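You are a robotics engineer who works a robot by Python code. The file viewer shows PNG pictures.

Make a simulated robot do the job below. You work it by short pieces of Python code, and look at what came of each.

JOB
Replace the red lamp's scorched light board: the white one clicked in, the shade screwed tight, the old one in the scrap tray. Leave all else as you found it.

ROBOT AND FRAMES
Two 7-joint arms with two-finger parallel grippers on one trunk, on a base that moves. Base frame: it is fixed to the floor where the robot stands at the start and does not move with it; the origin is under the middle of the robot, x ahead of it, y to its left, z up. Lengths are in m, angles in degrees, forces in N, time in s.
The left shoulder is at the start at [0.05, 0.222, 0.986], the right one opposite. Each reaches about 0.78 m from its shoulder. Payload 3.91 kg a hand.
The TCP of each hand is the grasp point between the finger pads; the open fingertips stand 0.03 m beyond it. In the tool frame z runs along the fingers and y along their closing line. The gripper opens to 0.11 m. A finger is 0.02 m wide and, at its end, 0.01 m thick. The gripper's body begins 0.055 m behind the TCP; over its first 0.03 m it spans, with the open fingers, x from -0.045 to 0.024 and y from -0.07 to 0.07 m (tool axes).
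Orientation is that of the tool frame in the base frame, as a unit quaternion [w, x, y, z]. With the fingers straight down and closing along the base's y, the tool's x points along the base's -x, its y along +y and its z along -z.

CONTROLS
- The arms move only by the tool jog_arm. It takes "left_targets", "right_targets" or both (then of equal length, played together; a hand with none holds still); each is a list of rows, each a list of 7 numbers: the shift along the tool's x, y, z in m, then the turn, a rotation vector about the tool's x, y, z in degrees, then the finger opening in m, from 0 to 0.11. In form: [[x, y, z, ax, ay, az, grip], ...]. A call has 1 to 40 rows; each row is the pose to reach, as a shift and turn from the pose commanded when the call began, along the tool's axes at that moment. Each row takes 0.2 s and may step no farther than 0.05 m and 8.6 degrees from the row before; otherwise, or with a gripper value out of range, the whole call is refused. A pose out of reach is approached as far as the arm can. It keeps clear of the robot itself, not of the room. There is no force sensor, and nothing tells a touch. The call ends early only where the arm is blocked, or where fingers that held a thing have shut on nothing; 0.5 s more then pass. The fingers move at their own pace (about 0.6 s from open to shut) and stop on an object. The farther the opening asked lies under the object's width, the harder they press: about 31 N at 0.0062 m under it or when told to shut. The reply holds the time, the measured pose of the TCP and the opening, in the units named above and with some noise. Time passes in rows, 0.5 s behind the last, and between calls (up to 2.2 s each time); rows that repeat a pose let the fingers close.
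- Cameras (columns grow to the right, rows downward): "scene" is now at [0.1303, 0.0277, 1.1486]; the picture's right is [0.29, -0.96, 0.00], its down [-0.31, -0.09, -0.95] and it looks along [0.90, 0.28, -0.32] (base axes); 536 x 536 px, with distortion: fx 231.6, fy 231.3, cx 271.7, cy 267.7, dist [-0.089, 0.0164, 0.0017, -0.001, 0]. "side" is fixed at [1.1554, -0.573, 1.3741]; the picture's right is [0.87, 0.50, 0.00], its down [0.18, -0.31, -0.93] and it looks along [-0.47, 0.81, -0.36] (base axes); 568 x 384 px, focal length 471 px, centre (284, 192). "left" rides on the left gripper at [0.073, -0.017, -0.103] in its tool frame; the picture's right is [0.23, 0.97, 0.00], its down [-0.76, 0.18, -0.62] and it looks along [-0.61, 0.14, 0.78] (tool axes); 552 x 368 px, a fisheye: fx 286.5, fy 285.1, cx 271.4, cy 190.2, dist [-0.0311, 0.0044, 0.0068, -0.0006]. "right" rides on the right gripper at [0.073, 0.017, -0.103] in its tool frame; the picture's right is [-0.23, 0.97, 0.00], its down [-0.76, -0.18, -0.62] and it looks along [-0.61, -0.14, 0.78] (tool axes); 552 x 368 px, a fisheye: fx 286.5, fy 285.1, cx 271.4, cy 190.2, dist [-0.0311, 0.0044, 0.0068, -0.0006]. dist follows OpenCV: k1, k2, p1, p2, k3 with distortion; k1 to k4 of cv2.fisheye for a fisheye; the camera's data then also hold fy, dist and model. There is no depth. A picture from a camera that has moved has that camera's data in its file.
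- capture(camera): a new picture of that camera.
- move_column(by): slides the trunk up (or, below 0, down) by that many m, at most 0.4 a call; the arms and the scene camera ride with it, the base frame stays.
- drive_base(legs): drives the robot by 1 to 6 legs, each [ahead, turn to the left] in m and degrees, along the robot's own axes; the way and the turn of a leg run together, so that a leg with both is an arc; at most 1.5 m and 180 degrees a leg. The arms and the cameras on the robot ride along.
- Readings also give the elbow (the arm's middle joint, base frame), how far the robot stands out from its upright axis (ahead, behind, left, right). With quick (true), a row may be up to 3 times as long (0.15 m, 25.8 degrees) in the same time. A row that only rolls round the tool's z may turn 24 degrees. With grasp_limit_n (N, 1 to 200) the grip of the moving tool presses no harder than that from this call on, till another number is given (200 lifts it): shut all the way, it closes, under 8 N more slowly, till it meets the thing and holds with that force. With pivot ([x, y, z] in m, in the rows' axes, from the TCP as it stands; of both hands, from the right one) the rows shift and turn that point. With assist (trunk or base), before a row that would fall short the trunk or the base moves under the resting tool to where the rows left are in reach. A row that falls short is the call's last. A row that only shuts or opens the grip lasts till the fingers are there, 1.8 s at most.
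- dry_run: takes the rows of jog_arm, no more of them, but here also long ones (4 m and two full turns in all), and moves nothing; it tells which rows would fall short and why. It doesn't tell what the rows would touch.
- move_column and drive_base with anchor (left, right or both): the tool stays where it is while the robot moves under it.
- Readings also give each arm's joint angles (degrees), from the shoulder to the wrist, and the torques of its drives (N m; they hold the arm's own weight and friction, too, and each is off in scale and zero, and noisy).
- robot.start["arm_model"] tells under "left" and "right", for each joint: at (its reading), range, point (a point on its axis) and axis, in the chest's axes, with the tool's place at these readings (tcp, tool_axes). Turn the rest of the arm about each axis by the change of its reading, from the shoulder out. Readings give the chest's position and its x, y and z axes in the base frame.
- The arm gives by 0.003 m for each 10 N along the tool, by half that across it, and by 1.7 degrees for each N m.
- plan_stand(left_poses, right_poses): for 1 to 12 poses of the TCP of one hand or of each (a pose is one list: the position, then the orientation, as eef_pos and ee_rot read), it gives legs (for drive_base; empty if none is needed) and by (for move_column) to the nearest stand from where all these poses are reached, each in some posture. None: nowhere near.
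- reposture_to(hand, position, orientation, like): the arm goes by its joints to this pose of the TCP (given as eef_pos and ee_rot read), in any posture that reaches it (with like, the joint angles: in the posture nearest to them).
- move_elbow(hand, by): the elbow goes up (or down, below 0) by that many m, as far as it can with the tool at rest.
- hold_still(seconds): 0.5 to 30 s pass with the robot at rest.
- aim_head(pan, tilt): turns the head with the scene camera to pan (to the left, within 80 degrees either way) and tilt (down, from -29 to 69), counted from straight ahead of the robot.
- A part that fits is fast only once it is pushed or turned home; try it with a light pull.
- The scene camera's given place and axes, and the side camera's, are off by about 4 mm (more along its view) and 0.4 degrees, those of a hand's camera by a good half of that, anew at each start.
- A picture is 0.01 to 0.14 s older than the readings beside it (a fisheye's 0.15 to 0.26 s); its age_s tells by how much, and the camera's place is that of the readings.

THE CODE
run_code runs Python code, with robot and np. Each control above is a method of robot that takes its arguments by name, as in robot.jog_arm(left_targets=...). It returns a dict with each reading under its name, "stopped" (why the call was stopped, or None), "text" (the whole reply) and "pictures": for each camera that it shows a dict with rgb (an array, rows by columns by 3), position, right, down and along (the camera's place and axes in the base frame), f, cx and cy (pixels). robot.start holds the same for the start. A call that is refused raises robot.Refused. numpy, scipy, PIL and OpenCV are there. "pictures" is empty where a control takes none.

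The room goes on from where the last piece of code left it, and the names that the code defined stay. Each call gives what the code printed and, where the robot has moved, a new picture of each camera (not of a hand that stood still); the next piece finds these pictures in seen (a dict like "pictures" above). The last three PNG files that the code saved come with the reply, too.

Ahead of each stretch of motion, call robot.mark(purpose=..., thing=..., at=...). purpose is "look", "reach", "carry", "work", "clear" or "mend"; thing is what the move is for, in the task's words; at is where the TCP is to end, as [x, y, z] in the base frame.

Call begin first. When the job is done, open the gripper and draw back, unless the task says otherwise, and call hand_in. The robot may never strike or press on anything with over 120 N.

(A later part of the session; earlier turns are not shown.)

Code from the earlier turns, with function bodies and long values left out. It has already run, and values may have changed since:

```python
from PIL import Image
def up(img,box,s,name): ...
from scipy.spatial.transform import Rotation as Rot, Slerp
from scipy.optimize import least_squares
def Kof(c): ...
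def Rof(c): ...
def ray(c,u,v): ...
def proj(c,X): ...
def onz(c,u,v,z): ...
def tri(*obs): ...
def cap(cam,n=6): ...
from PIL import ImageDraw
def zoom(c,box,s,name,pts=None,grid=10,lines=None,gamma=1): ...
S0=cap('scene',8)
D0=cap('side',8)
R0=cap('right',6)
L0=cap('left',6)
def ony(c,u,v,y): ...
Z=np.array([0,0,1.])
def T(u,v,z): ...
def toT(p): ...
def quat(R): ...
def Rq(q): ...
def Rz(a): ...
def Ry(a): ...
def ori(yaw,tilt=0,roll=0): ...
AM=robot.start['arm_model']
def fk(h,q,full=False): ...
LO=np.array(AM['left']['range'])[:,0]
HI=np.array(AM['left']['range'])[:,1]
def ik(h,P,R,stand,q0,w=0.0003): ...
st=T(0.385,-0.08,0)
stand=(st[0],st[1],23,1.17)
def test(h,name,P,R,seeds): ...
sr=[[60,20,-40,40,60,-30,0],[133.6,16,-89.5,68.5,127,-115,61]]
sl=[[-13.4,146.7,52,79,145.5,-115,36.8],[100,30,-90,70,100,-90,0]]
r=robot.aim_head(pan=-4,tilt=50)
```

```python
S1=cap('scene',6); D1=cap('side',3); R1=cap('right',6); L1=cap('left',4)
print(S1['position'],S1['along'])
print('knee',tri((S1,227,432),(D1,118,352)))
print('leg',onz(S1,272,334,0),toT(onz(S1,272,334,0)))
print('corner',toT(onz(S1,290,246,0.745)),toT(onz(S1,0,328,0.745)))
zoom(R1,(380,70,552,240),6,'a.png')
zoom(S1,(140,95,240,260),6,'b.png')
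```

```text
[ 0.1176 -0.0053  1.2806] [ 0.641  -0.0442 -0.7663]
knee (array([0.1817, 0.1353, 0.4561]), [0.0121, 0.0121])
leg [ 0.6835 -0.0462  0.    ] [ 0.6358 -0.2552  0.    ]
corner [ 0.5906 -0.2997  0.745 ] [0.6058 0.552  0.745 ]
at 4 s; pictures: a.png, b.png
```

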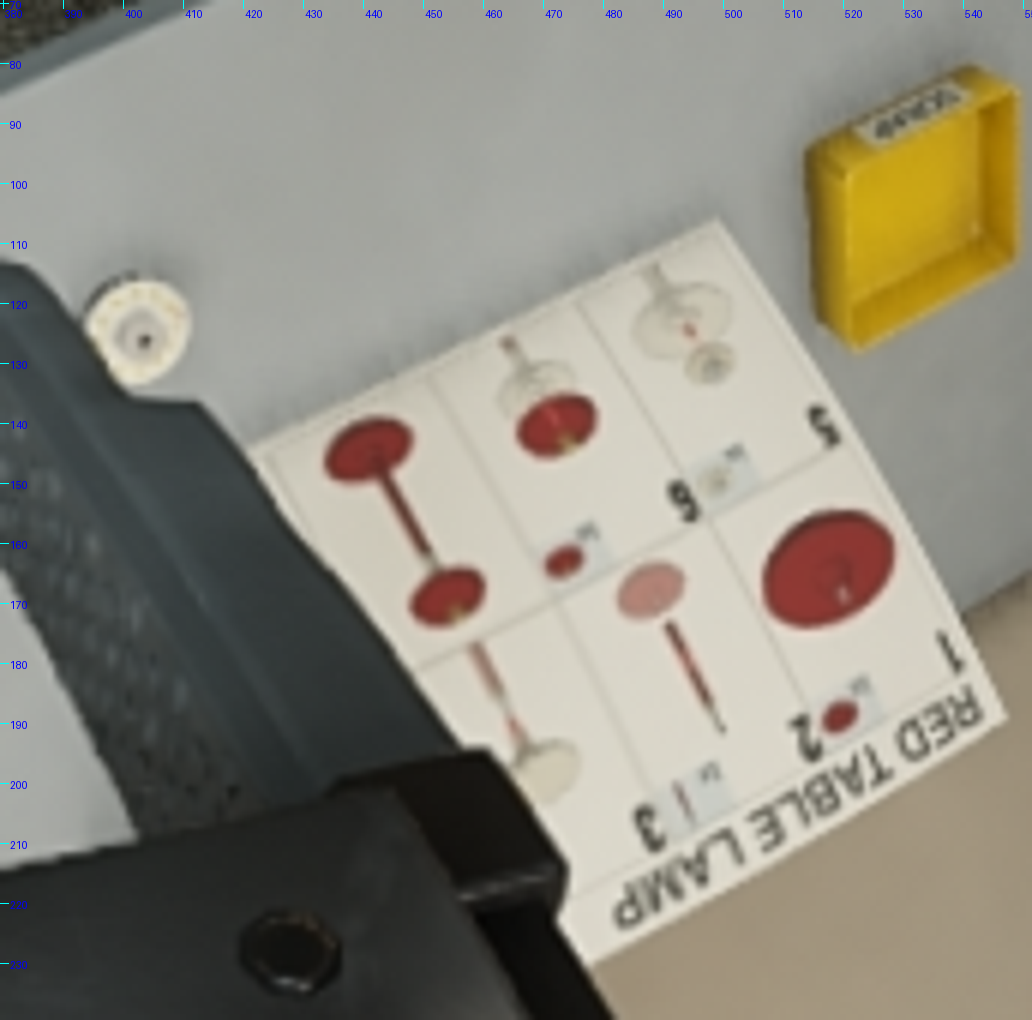

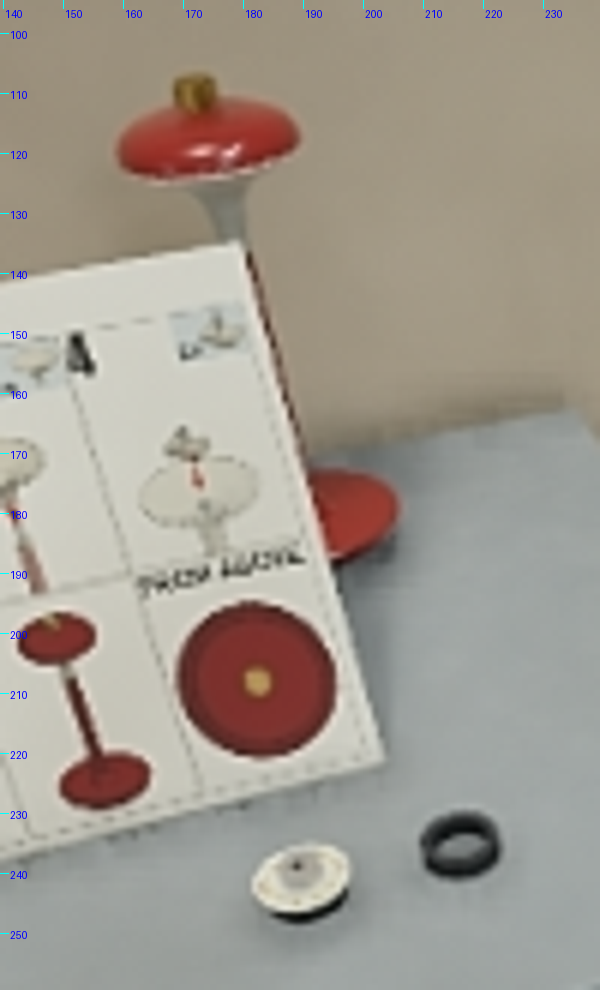

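```python
r=robot.drive_base(legs=[[0.18,0],[0.217,23]]); print(r['text'])
```

```text
t: 7.1
left_eef_pos: [0.5974, 0.3853, 1.3615]
left_ee_rot: [0.002, -0.204, 0.979, -0.002]
left_gripper_width: 0.11
left_joint angles: [-13.3, 146.7, 51.8, 78.9, 145.6, -115.1, 36.7]
left_joint torques: [6.77, 3.26, 2.52, -5.11, 0.09, -0.11, -0.02]
left_elbow: [0.3498, 0.4314, 1.4133]
right_eef_pos: [0.7766, 0.1379, 1.3114]
right_ee_rot: [0.0, -0.203, 0.979, 0.001]
right_gripper_width: 0.1101
right_joint angles: [133.5, 15.9, -89.3, 68.5, 126.9, -115.3, 61.4]
right_joint torques: [10.13, 1.06, 4.24, -2.2, -0.08, 0.04, 0.06]
right_elbow: [0.7352, -0.1146, 1.3681]
trunk travel left (down, up): [-0.408, 0.075]
robot x, y, heading: [0.3799, 0.0451, 23.5]
stands out: [0.445, 0.293, 0.447, 0.347]
chest position: [0.3854, 0.0421, 1.1666]
chest axes: [[0.9178, 0.3971, -0.0005], [-0.3971, 0.9178, -0.0002], [0.0004, 0.0004, 1.0]]
head pan, tilt: [-3.9, 50.0]
at 7 s; pictures: scene, right, left, side
```

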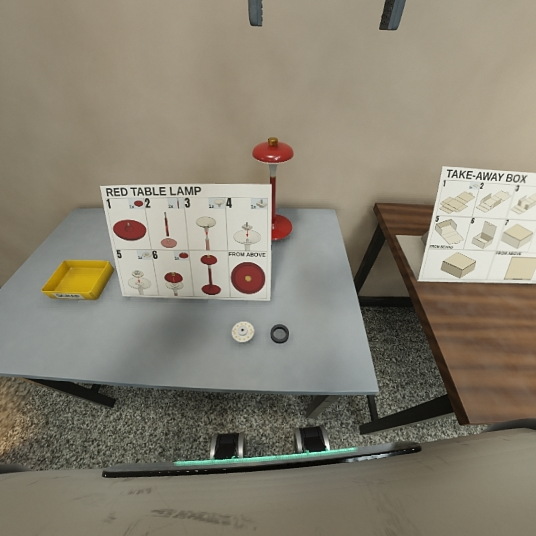

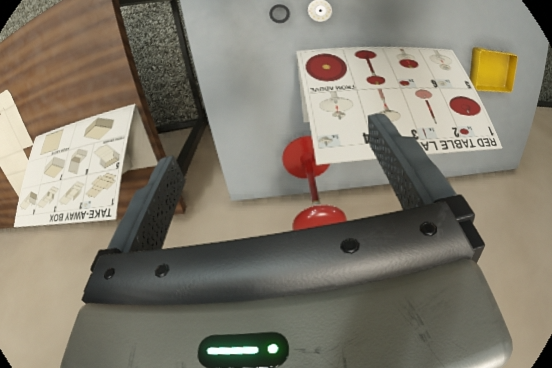

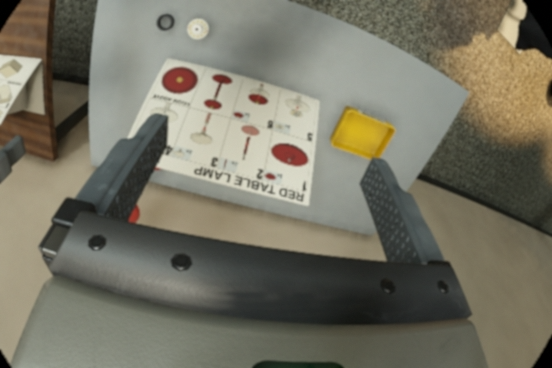

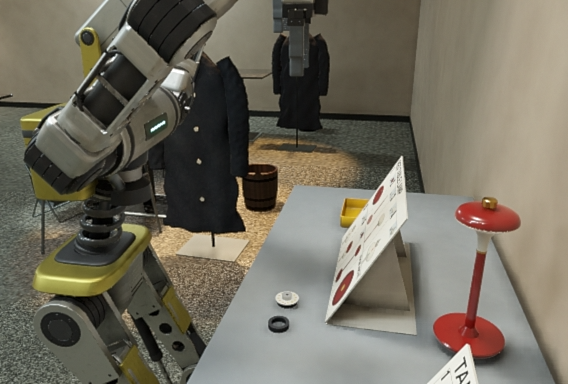

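```python
def cap(cam,n=6):
    cs=[robot.capture(camera=cam)['pictures'][cam] for i in range(n)]
    c=dict(cs[-1]); c['rgb']=np.clip(np.mean([k['rgb'].astype(float) for k in cs],0)+.5,0,255).astype(np.uint8)
    for key in ('position','right','down','along'): c[key]=np.mean([k[key] for k in cs],0)
    c['sd']=np.std([k['position'] for k in cs],0); c['name']=cam
    return c
S2=cap('scene',8); D2=cap('side',8); R2=cap('right',8); L2=cap('left',6)
print(S2['sd'],R2['sd']); print(robot.capture(camera='side')['text'])
zoom(R2,(260,0,410,160),7,'a.png')
zoom(S2,(220,130,310,250),9,'b.png')
zoom(S2,(95,180,300,350),6,'c.png')
```

```text
[0. 0. 0.] [0. 0. 0.]
taken
at 7 s; pictures: a.png, b.png, c.png
```

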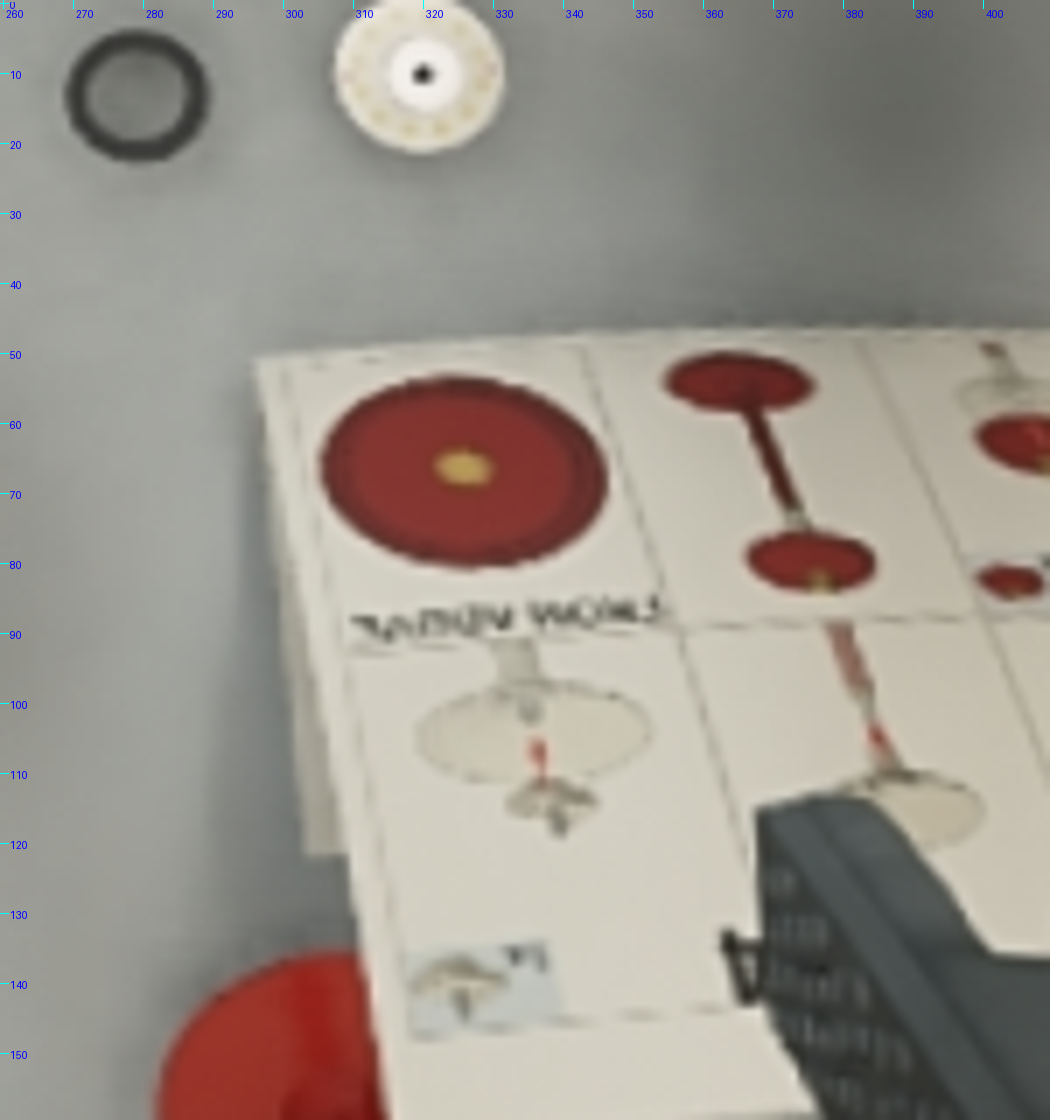

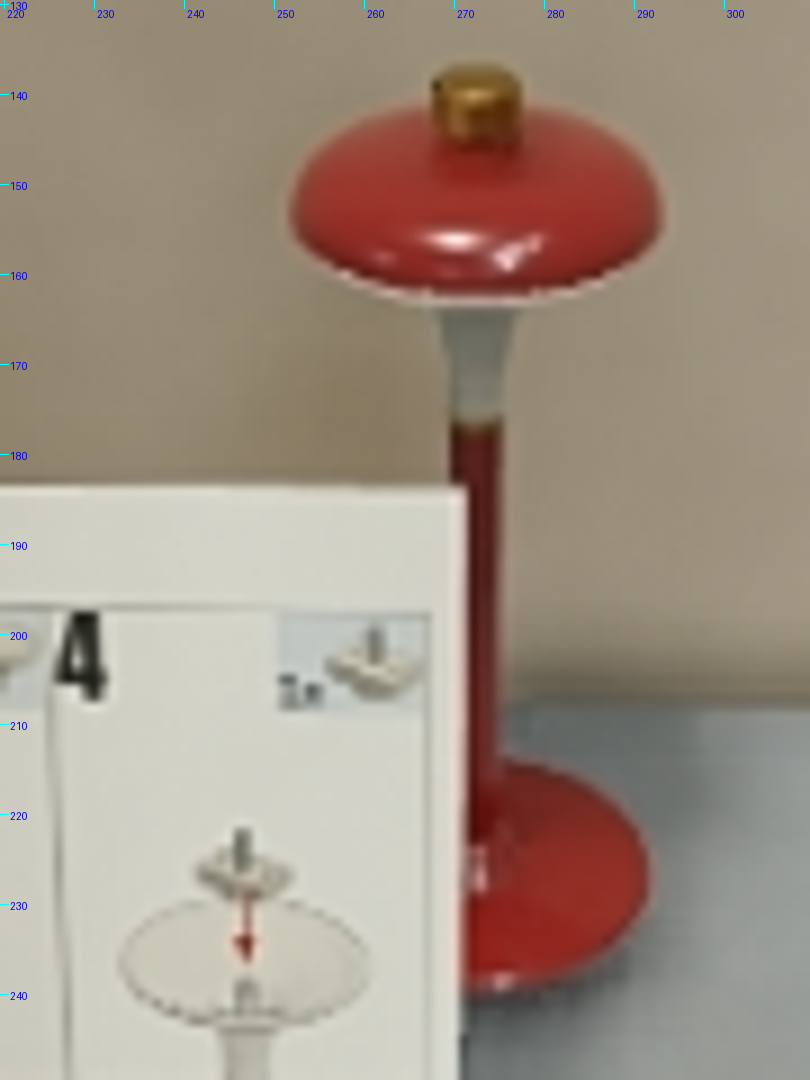

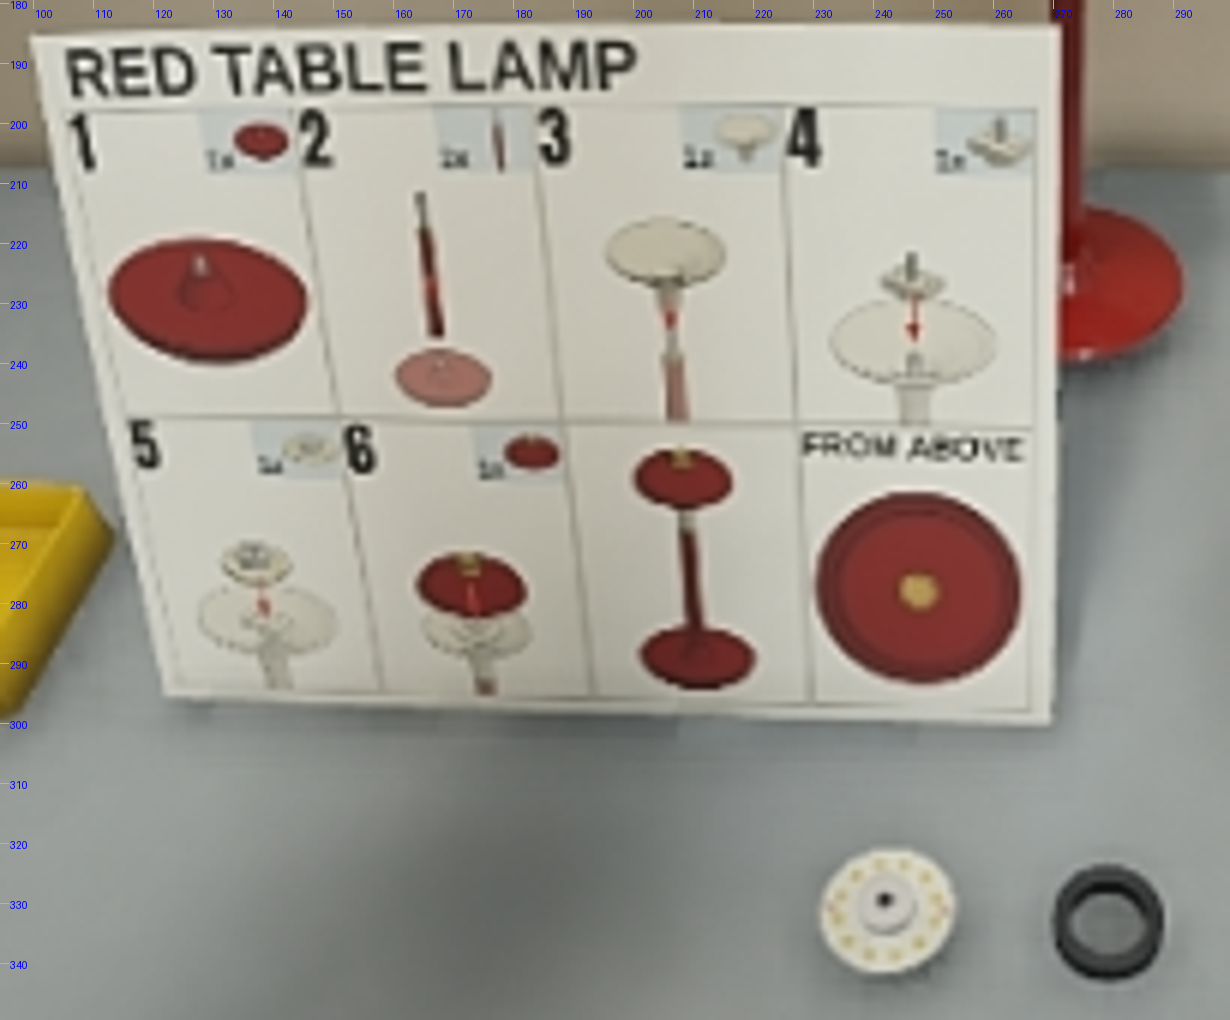

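```python
for c,n in ((S0,'scene'),(S1,'scene'),(D0,'side'),(D1,'side'),(R0,'right'),(R1,'right'),(L0,'left'),(L1,'left')): c['name']=n
VIEWS=dict(S0=S0,S1=S1,S2=S2,D0=D0,R0=R0,R1=R1,R2=R2,L0=L0,L1=L1,L2=L2)
PT={}
PT['hole']=tri((S2,241.9,329.4),(D0,286.6,294),(R2,319.9,10.1),(R1,403.6,126.3))[0]
PT['cbr']=tri((S2,269.6,300.2),(D0,325,322),(R2,296,50.5))[0]
PT['cbl']=tri((S2,122,295.2),(S0,160.3,313.3),(R1,499,105.8))[0]
PT['ctr']=tri((S2,271.4,183.6),(D0,407,219),(S0,280,230))[0]
PT['ctl']=tri((S2,99.5,185.5),(D0,402,155.5),(R1,547.5,189))[0]
print(PT)
def sheet(items,name,h=7,s=12,cols=7):
    W=(2*h+1)*s; n=len(items); im=Image.new('RGB',(cols*W,(-(-n//cols))*W))
    for i,(lab,c,u,v) in enumerate(items):
        x0=int(round(u))-h;y0=int(round(v))-h
        t=Image.fromarray(c['rgb']).crop((x0,y0,x0+2*h+1,y0+2*h+1)).resize((W,W),Image.BICUBIC)
        d=ImageDraw.Draw(t); x=(u-x0+.5)*s;y=(v-y0+.5)*s
        d.ellipse([x-2,y-2,x+2,y+2],fill=(255,0,0)); d.text((2,2),'%s %.1f %.1f'%(lab,u,v),fill=(0,0,255)); d.rectangle([0,0,W-1,W-1],outline=(0,0,0))
        im.paste(t,((i%cols)*W,(i//cols)*W))
    im.save(name)
items=[]
for p in PT:
    for k,c in VIEWS.items():
        u,v=proj(c,PT[p])[0]; H,W=c['rgb'].shape[:2]
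        if 0<u<W and 0<v<H: items.append((p+' '+k,c,u,v))
sheet(items,'a.png')
```

```text
{'hole': array([0.6978, 0.229 , 0.7676]), 'cbr': array([0.808 , 0.2009, 0.7516]), 'cbl': array([0.6796, 0.5976, 0.7435]), 'ctr': array([0.9491, 0.2464, 1.0063]), 'ctl': array([0.8189, 0.6389, 1.0075])}
at 7 s; pictures: a.png
```

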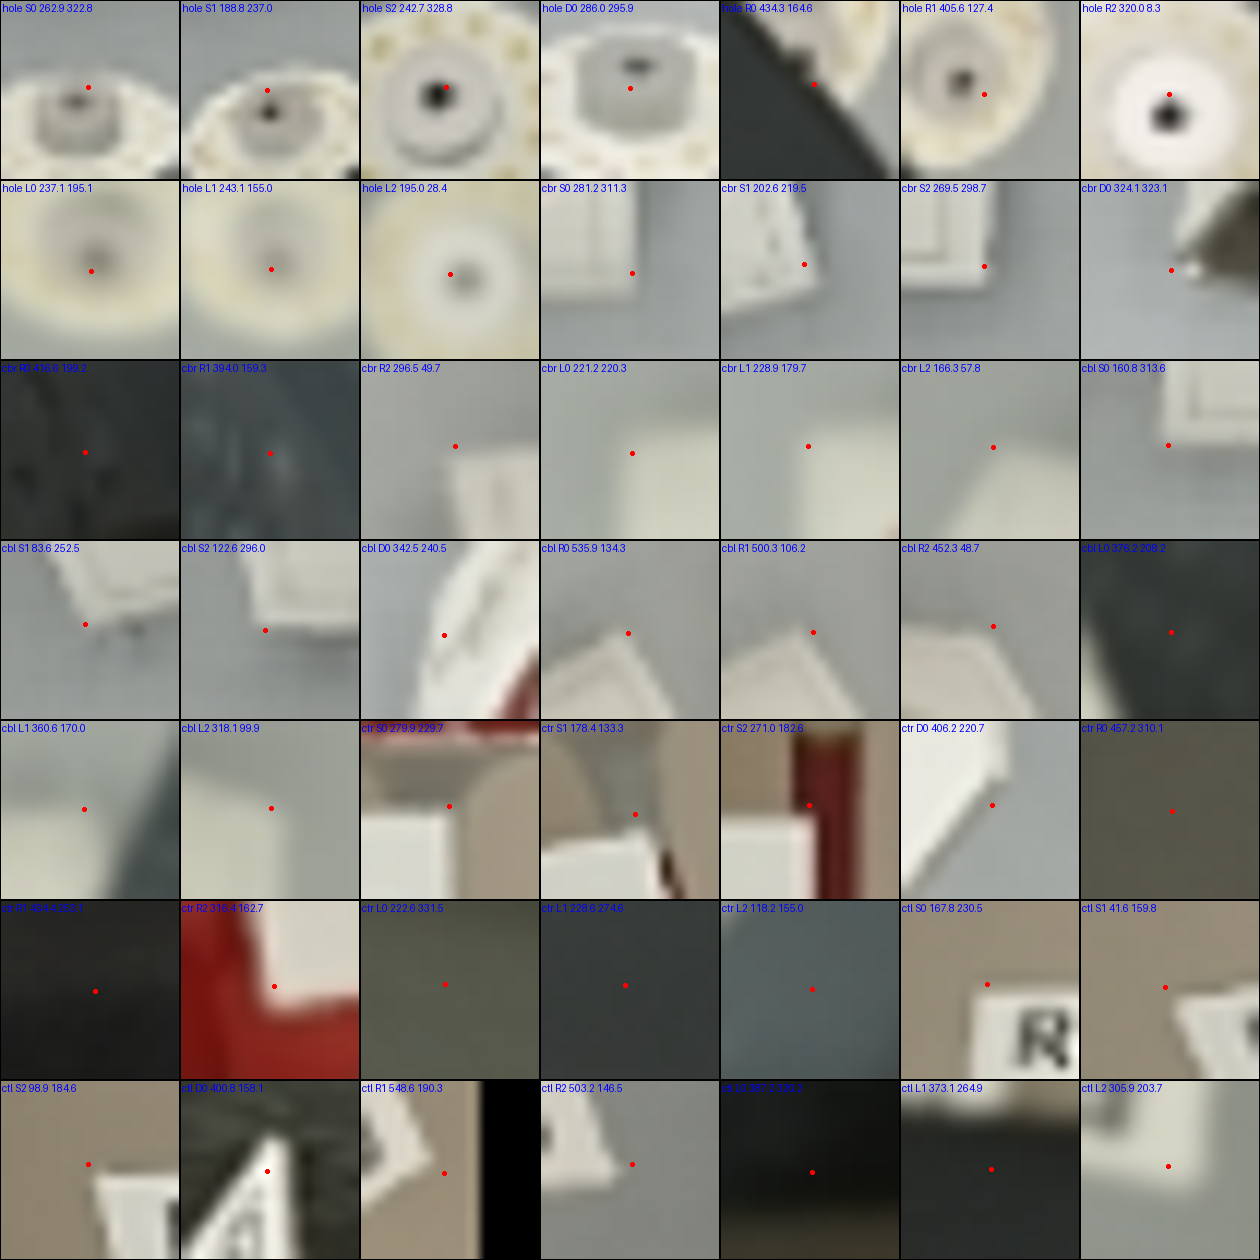

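```python
OBS={'hole':dict(S0=(262.0,324.05),S1=(188.97,238.83),S2=(241.95,329.55),D0=(286.67,294.07),R1=(403.77,126.4),R2=(320.0,10.13),L0=(237.6,194.2),L1=(243.43,154.33),L2=(196.17,28.8)),
'cbr':dict(S0=(281.45,313.2),S1=(203.7,221.5),S2=(269.75,300.45),D0=(324.6,322.1),R2=(295.75,50.5),L0=(220.2,218.6),L1=(228.4,178.4),L2=(166.1,57.5)),
'cbl':dict(S0=(160.4,313.5),S1=(83.9,252.8),S2=(121.85,295.3),R0=(535.1,133.8),R1=(499.2,105.7),R2=(451.9,49.5),L1=(361.7,169.9),L2=(319.1,99.7)),
'ctr':dict(S0=(279.7,230.3),S1=(179.4,134.6),S2=(271.4,183.6),D0=(406.9,218.5),R2=(315.8,164.9)),
'ctl':dict(S0=(166.9,231.1),S1=(42.35,161.0),S2=(99.4,185.5),D0=(401.2,154.9),R1=(547.8,189.2),R2=(502.1,148.2),L2=(308.6,206.0)),
'knobc':dict(S0=(278,214.6),S1=(171.9,109.7),S2=(272.5,141.1),D0=(489.2,202.6))}
PT['knobc']=np.array([1.082,0.292,1.05])
CAL={n:np.zeros(6) for n in ('scene','side','left','right')}
def adj(c,e):
    R=Rof(c); R2=R@Rot.from_rotvec(np.radians(e[3:])).as_matrix(); d=dict(c)
    d['position']=np.array(c['position'])+R@e[:3]/1000; d['right'],d['down'],d['along']=R2.T; return d
def cc(c): return adj(c,CAL[c['name']])
SIG={'scene':[2.5,2.5,5,.25,.25,.25],'side':[2.5,2.5,5,.25,.25,.25],'left':[1.5,1.5,2.5,.15,.15,.15],'right':[1.5,1.5,2.5,.15,.15,.15]}
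def bundle(extra=None):
    cams=list(CAL); vs=[k for k in VIEWS if any(k in o for o in OBS.values())]; ps=list(OBS)
    def un(x):
        return {n:x[6*i:6*i+6] for i,n in enumerate(cams)},{k:x[24+6*i:30+6*i] for i,k in enumerate(vs)},{p:x[24+6*len(vs)+3*i:27+6*len(vs)+3*i]/1000 for i,p in enumerate(ps)}
    def res(x):
        C,E,X=un(x); out=[]
        cs={k:adj(VIEWS[k],C[VIEWS[k]['name']]+E[k]) for k in vs}
        for p in ps:
            for k,uv in OBS[p].items(): out+=list((proj(cs[k],X[p])[0]-uv)/0.35)
        res.n=len(out)
        if extra: out+=list(extra(C))
        for n in cams: out+=list(C[n]/SIG[n])
        for k in vs: out+=list(E[k]/(np.array([.7,.7,.7,.08,.08,.08])*(0.01 if k[0]=='D' else 1)))
        return np.array(out)
    x0=np.r_[np.zeros(24+6*len(vs)),np.concatenate([PT[p]*1000 for p in ps])]
    s=least_squares(res,x0); C,E,X=un(s.x); CAL.update(C); PT.update(X)
    print('rms px',np.sqrt(np.mean(s.fun[:res.n]**2))*.35)
    for n in C: print(n,C[n].round(2))
    for p in X: print(p,X[p],toT(X[p]))
bundle()
print(np.linalg.norm(PT['cbr']-PT['cbl']),np.linalg.norm(PT['ctr']-PT['ctl']),np.linalg.norm(PT['ctr']-PT['cbr']),np.linalg.norm(PT['ctl']-PT['cbl']))
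def circ(p,r,n=48,R=np.eye(3)):
    a=np.linspace(0,2*np.pi,n+1); return np.array(p)+(R@np.array([r*np.cos(a),r*np.sin(a),0*a])).T
k=PT['knobc']
prof=[(0.012,k[2]+0.007),(0.012,k[2]-0.007),(0.055,1.022),(0.009,0.958),(0.075,0.762)]
zoom(D2,(425,185,535,365),6,'a.png',pts=np.vstack([proj(cc(D2),circ([k[0],k[1],z],r,16)) for r,z in prof]))
zoom(S2,(220,130,310,250),9,'b.png',pts=np.vstack([proj(cc(S2),circ([k[0],k[1],z],r,16)) for r,z in prof]))
```

```text
rms px 0.17885131017207406
scene [ 0.26  0.08 -3.72  0.04 -0.08 -0.17]
side [ 0.23 -0.33 -6.06 -0.37  0.05  0.33]
left [ 0.47 -0.72  2.95  0.03  0.09  0.05]
right [ 0.13 -0.39 -3.93  0.04  0.14  0.04]
hole [0.6977 0.2322 0.761 ] [0.7353 0.0052 0.761 ]
cbr [0.8085 0.2011 0.7432] [ 0.831  -0.0586  0.7432]
cbl [0.6771 0.6007 0.744 ] [0.8296 0.362  0.744 ]
ctr [0.9529 0.2486 1.0035] [ 0.9831 -0.0581  1.0035]
ctl [0.8209 0.6487 1.0039] [0.9811 0.3632 1.0039]
knobc [1.0868 0.2932 1.0468] [ 1.1242 -0.057   1.0468]
0.4206408223001964 0.4213258840611814 0.30138970948175475 0.3009112846263665
at 7 s; pictures: a.png, b.png
```

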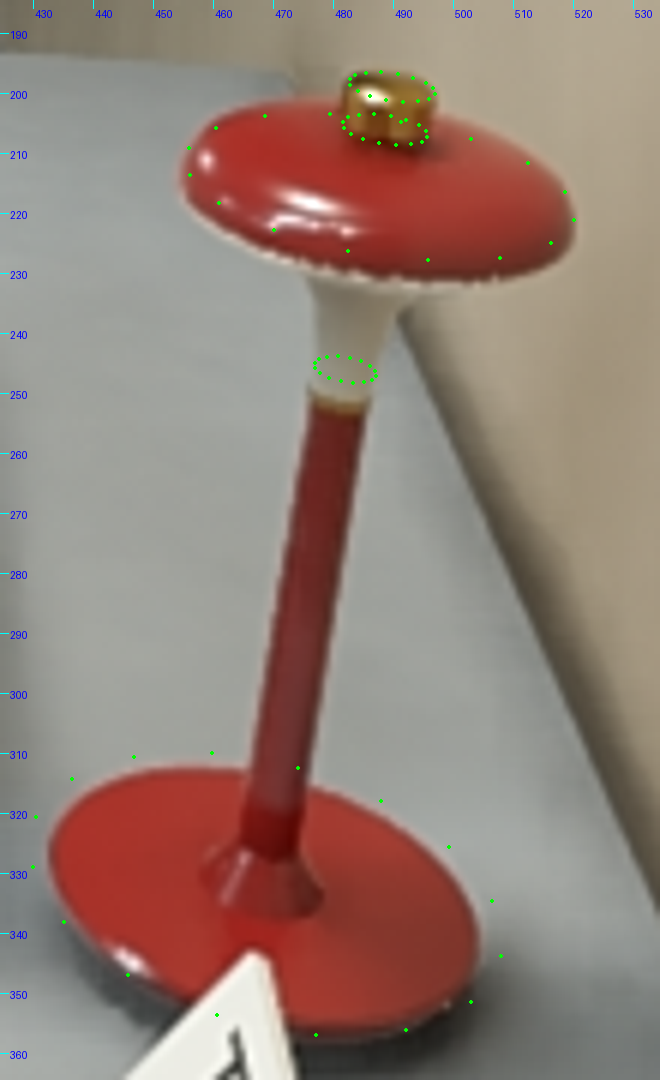

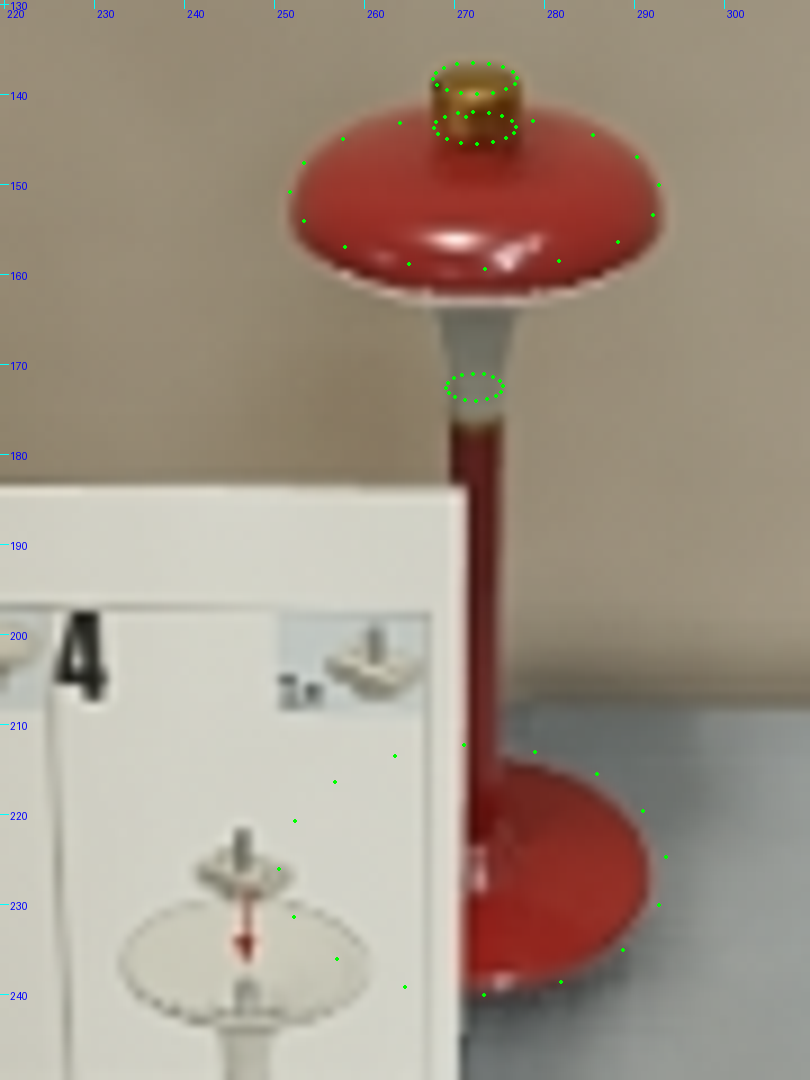

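```python
from scipy.interpolate import PchipInterpolator, CubicSpline
from scipy.spatial.transform import RotationSpline
LAST=r; CMD={}
def meas(h,r=None):
    r=r or LAST; return np.array(r[h+'_eef_pos']),Rq(r[h+'_ee_rot'])
def sync(h,g=None):
    p,R=meas(h); CMD[h]=(p,R,g if g is not None else (CMD[h][2] if h in CMD else 0.11))
def path(start,wps,vmax=0.04,wmax=7.5,ease=True,nmin=2):
    W=[start]+list(wps)
    d=[max(np.linalg.norm(b[0]-a[0])/vmax,np.degrees(Rot.from_matrix(a[1].T@b[1]).magnitude())/wmax,1e-3) for a,b in zip(W,W[1:])]
    t=np.r_[0,np.cumsum(d)]
    fp=PchipInterpolator(t,np.array([toT(w[0]) for w in W])); fg=PchipInterpolator(t,[w[2] for w in W]); fr=Slerp(t,Rot.from_matrix([w[1] for w in W]))
    tt=np.linspace(0,t[-1],600); pp=fp(tt); rr=fr(tt)
    s=np.r_[0,np.cumsum(np.maximum(np.linalg.norm(np.diff(pp,axis=0),axis=1)/vmax,np.degrees((rr[:-1].inv()*rr[1:]).magnitude())/wmax)+1e-9)]
    n=max(nmin,int(np.ceil(s[-1])))
    while True:
        w=np.ones(n)
        if ease:
            for i,f in enumerate((0.4,0.75)):
                if i<n: w[i]=min(w[i],f); w[-1-i]=min(w[-1-i],f)
        if w.sum()>=s[-1]: break
        n+=1
    ts=np.clip(np.interp(np.cumsum(w)/w.sum()*s[-1],s,tt),0,t[-1])
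    return [(T(*fp(x)),fr(x).as_matrix(),float(np.clip(fg(x),0,0.11))) for x in ts]
def rows(h,poses):
    p0,R0_,_=CMD[h]
    return [[float(x) for x in np.r_[R0_.T@(p-p0),Rot.from_matrix(R0_.T@R).as_rotvec(degrees=True),g]] for p,R,g in poses]
def report(h):
    p,R=meas(h); c=CMD[h]
    print(h,'T',toT(p),'err mm',((toT(p)-toT(c[0]))*1000).round(1),'rot err',Rot.from_matrix(c[1].T@R).as_rotvec(degrees=True).round(2),'grip',LAST[h+'_gripper_width'],'\n   q',LAST[h+'_joint angles'],'tau',LAST[h+'_joint torques'],'elbow',toT(np.array(LAST[h+'_elbow'])).round(2))
def go(left=None,right=None,quiet=False,**kw):
    global LAST
    a={}; D={h:x for h,x in(('left',left),('right',right)) if x}
    n=max(len(x) for x in D.values())
    for h,x in D.items(): a[h+'_targets']=rows(h,list(x)+[x[-1]]*(n-len(x)))
    LAST=robot.jog_arm(**a,**kw)
    for h,x in D.items(): CMD[h]=x[-1]
    if LAST['stopped']: print('STOPPED',LAST['stopped']); print(LAST['text'])
    if not quiet:
        print('t',LAST['t'],'chest',LAST['chest position'])
        for h in D: report(h)
    return LAST
def dry(h,poses): print(robot.dry_run(**{h+'_targets':rows(h,poses)})['text'])
def boxd(X,lo,hi): return np.linalg.norm(np.maximum(np.maximum(lo-X,X-hi),0),axis=1).min()
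a_,b_=np.meshgrid(np.linspace(0,1,43),np.linspace(0,1,31)); a_=a_.ravel()[:,None]; b_=b_.ravel()[:,None]
CARD=PT['cbr']+a_*(PT['cbl']-PT['cbr'])+b_*(PT['ctr']-PT['cbr'])
def clear(pose,pts=None):
    p,R,g=pose; X=((CARD if pts is None else pts)-p)@R; A=np.array
    return min(boxd(X,A([-.012,-g/2-.018,-.055]),A([.012,g/2+.018,.03])),boxd(X,A([-.047,-.072,-.115]),A([.03,.072,-.055])),boxd(X,A([-.05,-.05,-.24]),A([.05,.05,-.115])),boxd(X,A([.02,-.04,-.14]),A([.10,.04,-.085])))
HOME=np.array([PT['knobc'][0],PT['knobc'][1],0.915]); RG=ori(18+40,78)
sync('left');sync('right')
s0=(CMD['right'][0]-0.06*Z,CMD['right'][1],0.11)
pre=HOME-0.075*RG[:,2]
pl=path(s0,[(T(0.97,-0.195,0.99),ori(18+34,70),0.07),(pre,RG,0.06)])
print(len(pl),[round(clear(x),3) for x in pl],clear((HOME,RG,0.06)))
stand=(0.3854,0.0421,23.4,1.1066); q=LAST['right_joint angles']
for x in pl+[(HOME,RG,0)]:
    q,e,a,el=ik('right',x[0],x[1],stand,q); print(q.round(0),round(e,4),toT(el).round(2))
```

```text
16 [np.float64(0.281), np.float64(0.26), np.float64(0.232), np.float64(0.206), np.float64(0.181), np.float64(0.158), np.float64(0.135), np.float64(0.115), np.float64(0.097), np.float64(0.083), np.float64(0.076), np.float64(0.071), np.float64(0.065), np.float64(0.051), np.float64(0.029), np.float64(0.023)] 0.025406868792453182
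[ 133.   19.  -90.   74.  125. -112.   61.] 0.0 [ 0.67 -0.36  1.3 ]
[ 131.   25.  -90.   83.  121. -106.   60.] 0.0 [ 0.67 -0.38  1.29]
[129.  33. -90.  93. 114. -98.  58.] 0.0 [ 0.67 -0.42  1.27]
[126.  39. -91. 101. 107. -91.  57.] 0.0 [ 0.66 -0.45  1.25]
[123.  45. -92. 108.  99. -83.  55.] 0.0 [ 0.66 -0.47  1.23]
[119.  50. -94. 113.  90. -74.  54.] 0.0 [ 0.65 -0.49  1.21]
[115.  54. -96. 116.  81. -65.  53.] 0.0 [ 0.65 -0.51  1.19]
[110.  56. -98. 118.  71. -56.  52.] 0.0 [ 0.64 -0.52  1.17]
[104.  58. -99. 117.  60. -46.  53.] 0.0 [ 0.64 -0.52  1.15]
[ 97.  59. -99. 115.  47. -37.  56.] 0.0 [ 0.64 -0.52  1.12]
[ 88.  59. -95. 110.  33. -28.  60.] 0.0 [ 0.64 -0.52  1.1 ]
[ 80.  55. -91. 102.  25. -20.  61.] 0.0 [ 0.66 -0.51  1.07]
[ 76.  48. -88.  93.  21. -16.  62.] 0.0 [ 0.68 -0.48  1.05]
[ 73.  41. -86.  84.  18. -12.  61.] 0.0 [ 0.69 -0.45  1.04]
[ 71.  35. -84.  76.  17.  -8.  61.] 0.0 [ 0.71 -0.43  1.03]
[ 71.  32. -84.  71.  16.  -6.  60.] 0.0 [ 0.71 -0.41  1.02]
[ 75.  12. -92.  39.  17.   7.  66.] 0.0 [ 0.74 -0.31  1.03]
at 7 s; pictures: none, as the robot has not moved
```

```python
robot.mark(purpose='reach',thing='red lamp',at=[float(x) for x in HOME])
LAST=robot.move_column(by=-0.06); sync('left'); sync('right')
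pl=path(CMD['right'],[(T(0.97,-0.195,0.99),ori(18+34,70),0.07),(pre,RG,0.06)])
d=robot.dry_run(right_targets=rows('right',pl+path(pl[-1],[(HOME,RG,0.06)],vmax=0.025))); print(d['text'])
```

```text
every row is in reach
at 8 s; pictures: scene, right, left, side
```

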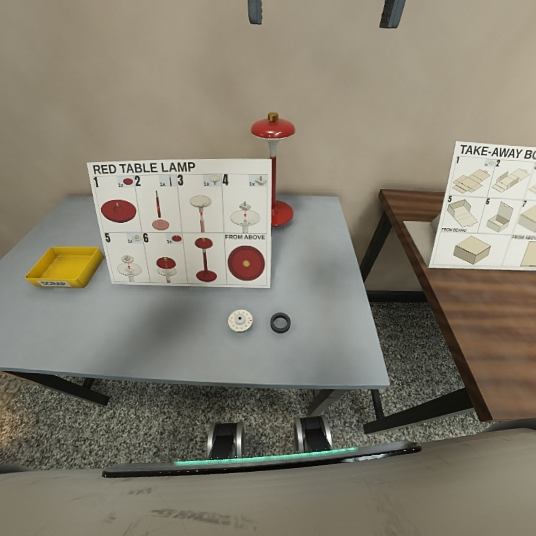

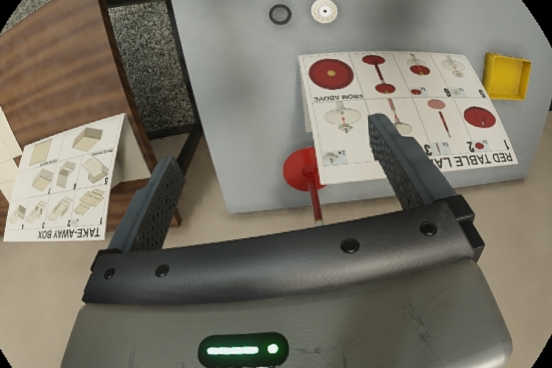

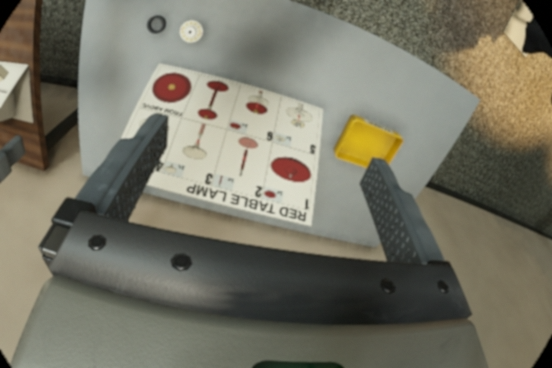

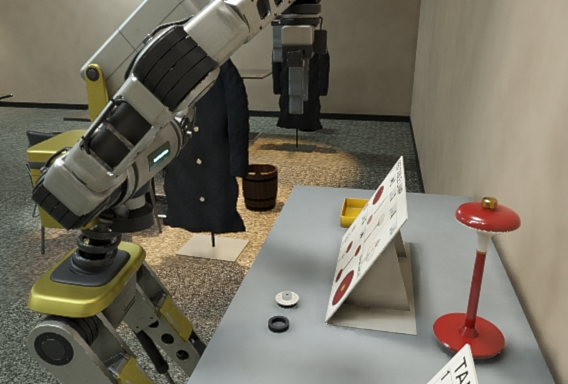

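```python
S3=cap('scene',8); R3=cap('right',8); L3=cap('left',6); VIEWS.update(S3=S3,R3=R3,L3=L3)
go(right=pl)
R4=cap('right',3)
zoom(R4,(0,0,552,368),2,'a.png',grid=50,lines=[proj(cc(R4),[[HOME[0],HOME[1],z] for z in np.linspace(0.8,1.0,20)])])
```

```text
t 12.1 chest [0.385, 0.0417, 1.1052]
right T [ 1.0689 -0.1057  0.9288] err mm [ 0.8 -1.5 -1.8] rot err [-0.12 -0.18 -0.06] grip 0.0612 
   q [71.1, 31.7, -84.8, 70.6, 12.1, -4.9, 65.2] tau [13.55, 1.09, 6.68, 1.84, -0.25, 0.33, 0.05] elbow [ 0.71 -0.41  1.02]
at 12 s; pictures: scene, right, side, a.png
```

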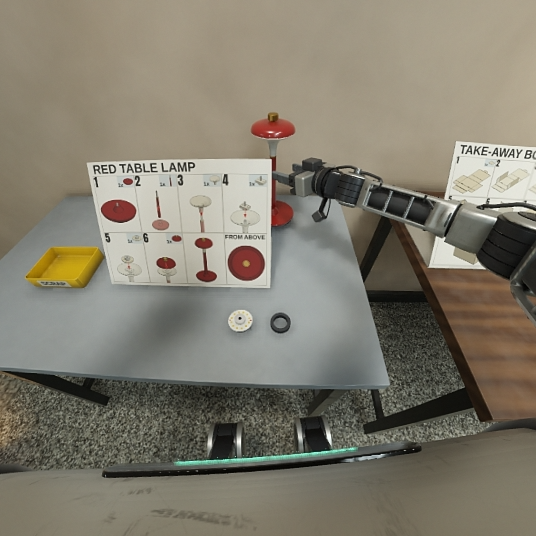

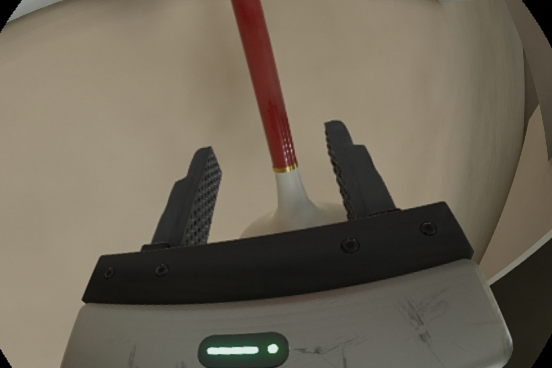

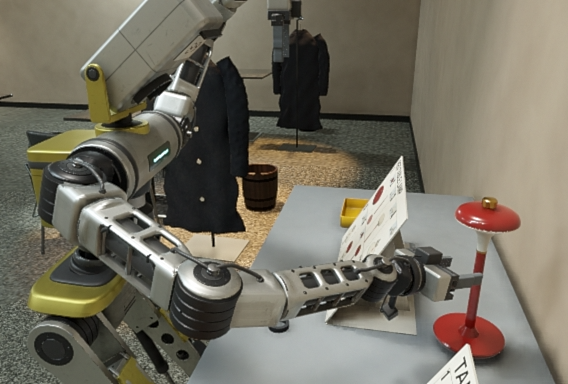

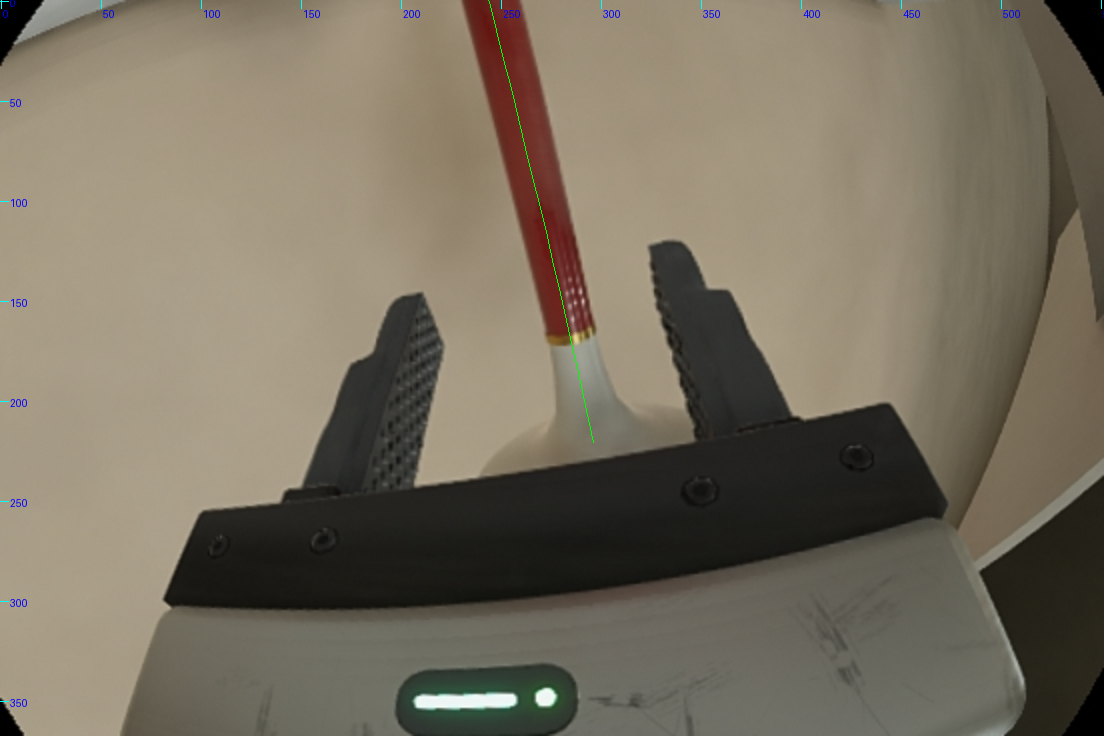

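```python
def blend(h,f=0.5):
    p,R=meas(h); c=CMD[h]; CMD[h]=(c[0]+f*(p-c[0]),c[1]@Rot.from_rotvec(f*Rot.from_matrix(c[1].T@R).as_rotvec()).as_matrix(),c[2])
blend('right')
go(right=path(CMD['right'],[(HOME,RG,0.04)],vmax=0.025)+[(HOME,RG,0.0)])
```

```text
t 14.5 chest [0.3847, 0.0418, 1.1052]
right T [ 1.1236 -0.0572  0.9152] err mm [-0.6 -0.2  0.2] rot err [-0.08 -0.12 -0.01] grip 0.017 
   q [74.8, 12.1, -91.5, 38.6, 15.1, 7.4, 67.5] tau [14.51, 1.64, 3.8, 0.29, -0.14, 0.06, 0.01] elbow [ 0.74 -0.31  1.03]
at 15 s; pictures: scene, right, side
```

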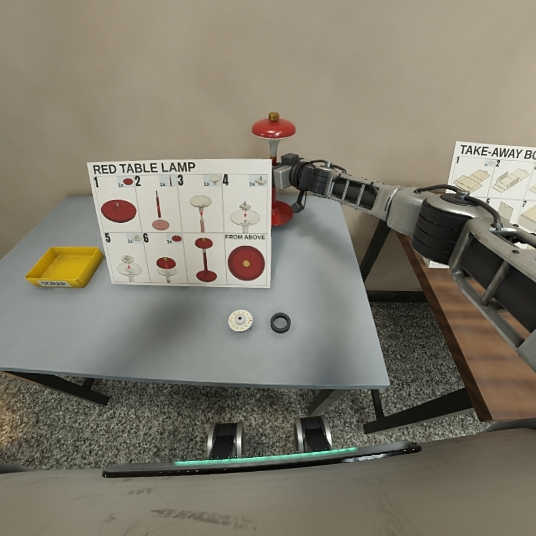

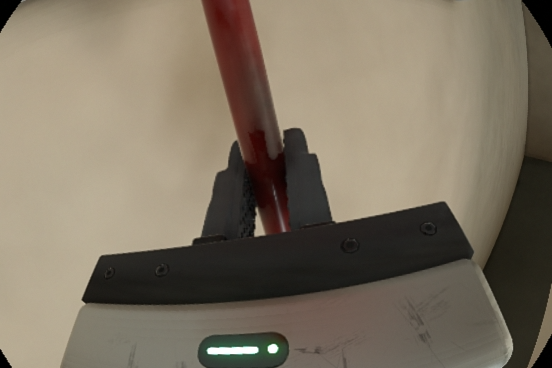

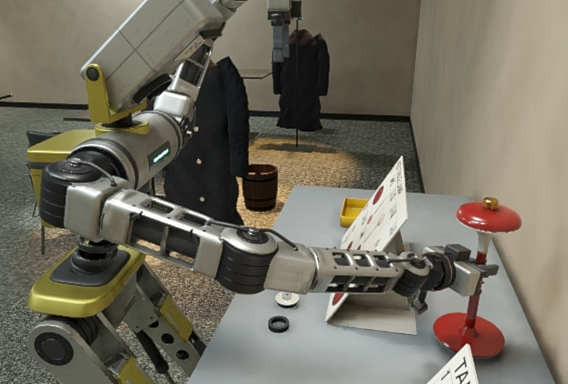

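```python
S5=cap('scene',4); D5=cap('side',4); R5=cap('right',4)
prof=[(0.0125,1.054),(0.0125,1.040),(0.055,1.014),(0.0085,0.946),(0.07,0.758)]
def lamp_pts(xy,dz=0): return np.vstack([circ([xy[0],xy[1],z+dz],r,16) for r,z in prof])
zoom(D5,(425,185,535,365),6,'a.png',pts=proj(cc(D5),lamp_pts(HOME)))
zoom(S5,(235,105,325,235),8,'b.png',pts=proj(cc(S5),lamp_pts(HOME)))
WORK=T(0.78,-0.205,0.915); RW=ori(18+65,78)
carry=path(CMD['right'],[(HOME+T(-0.002,-0.008,0.018),RG,0),(T(1.07,-0.165,0.94),ori(18+42,78),0),(T(0.95,-0.205,0.94),ori(18+50,78),0),(WORK+T(0.006,0,0.02),RW,0),(WORK+0.006*Z,RW,0)],vmax=0.025)
for x in carry:
    lp=np.vstack([circ([x[0][0],x[0][1],z+x[0][2]-0.915],r,24) for r,z in prof+[(0.07,0.74)]])
    print(toT(x[0]),round(clear(x),3),round(np.min(np.linalg.norm(lp[:,None]-np.vstack([CARD,[T(u,-0.058,0.74) for u in np.linspace(.83,1.035,20)]])[None],axis=2)),3))
dry('right',carry)
print('foot',toT(onz(cc(D0),416,334,0.74)))
print(ik('right',WORK,RW,stand,[60,60,-90,120,40,0,20]))
for z in (1.05,1.07,1.13): print(ik('left',[WORK[0],WORK[1],z],ori(18),stand,[108,-14,-93,72,109,-89,80]))
```

```text
[ 1.1236 -0.0599  0.9242] 0.022 0.021
[ 1.12   -0.0721  0.9345] 0.027 0.027
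[ 1.1118 -0.0947  0.9372] 0.04 0.029
[ 1.1022 -0.1168  0.9386] 0.051 0.032
[ 1.0911 -0.1383  0.9395] 0.062 0.039
[ 1.0773 -0.1581  0.9399] 0.077 0.046
[ 1.0583 -0.1729  0.94  ] 0.092 0.053
[ 1.0368 -0.184   0.94  ] 0.108 0.062
[ 1.0143 -0.1929  0.94  ] 0.118 0.07
[ 0.9911 -0.1996  0.94  ] 0.114 0.076
[ 0.9673 -0.2039  0.94  ] 0.112 0.08
[ 0.9432 -0.205   0.94  ] 0.111 0.081
[ 0.919  -0.205   0.9399] 0.113 0.081
[ 0.8948 -0.205   0.9397] 0.119 0.081
[ 0.8706 -0.205   0.9394] 0.127 0.078
[ 0.8465 -0.205   0.9388] 0.138 0.077
[ 0.8223 -0.205   0.9379] 0.15 0.078
[ 0.7982 -0.205   0.9364] 0.16 0.082
[ 0.7829 -0.205   0.9302] 0.166 0.085
[ 0.78  -0.205  0.921] 0.164 0.085
every row is in reach
foot [ 1.0241 -0.0557  0.74  ]
(array([ 67.0976,  80.4517, -99.8747, 125.5024,  27.5941,  14.4954,
        36.1812]), np.float64(2.093462887187167e-05), np.float64(0.012339367628482154), array([ 0.6917, -0.3837,  1.0767]))
(array([111.5743, -17.6626, -89.9546,  59.2317, 111.0211, -94.8225,
        72.39  ]), np.float64(7.83826710268521e-06), np.float64(0.0024698727620562438), array([0.6233, 0.268 , 1.2087]))
(array([113.5084, -18.2788, -88.551 ,  56.7493, 112.0315, -97.0376,
        71.2784]), np.float64(9.844855392034554e-06), np.float64(0.003088701328768029), array([0.62  , 0.2634, 1.2173]))
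(array([ 119.6387,  -21.4509,  -84.9217,   46.1368,  114.561 , -104.1524,
         66.5231]), np.float64(2.1140739832356877e-05), np.float64(0.006175817003016848), array([0.608 , 0.2418, 1.2416]))
at 15 s; pictures: scene, side, a.png, b.png
```

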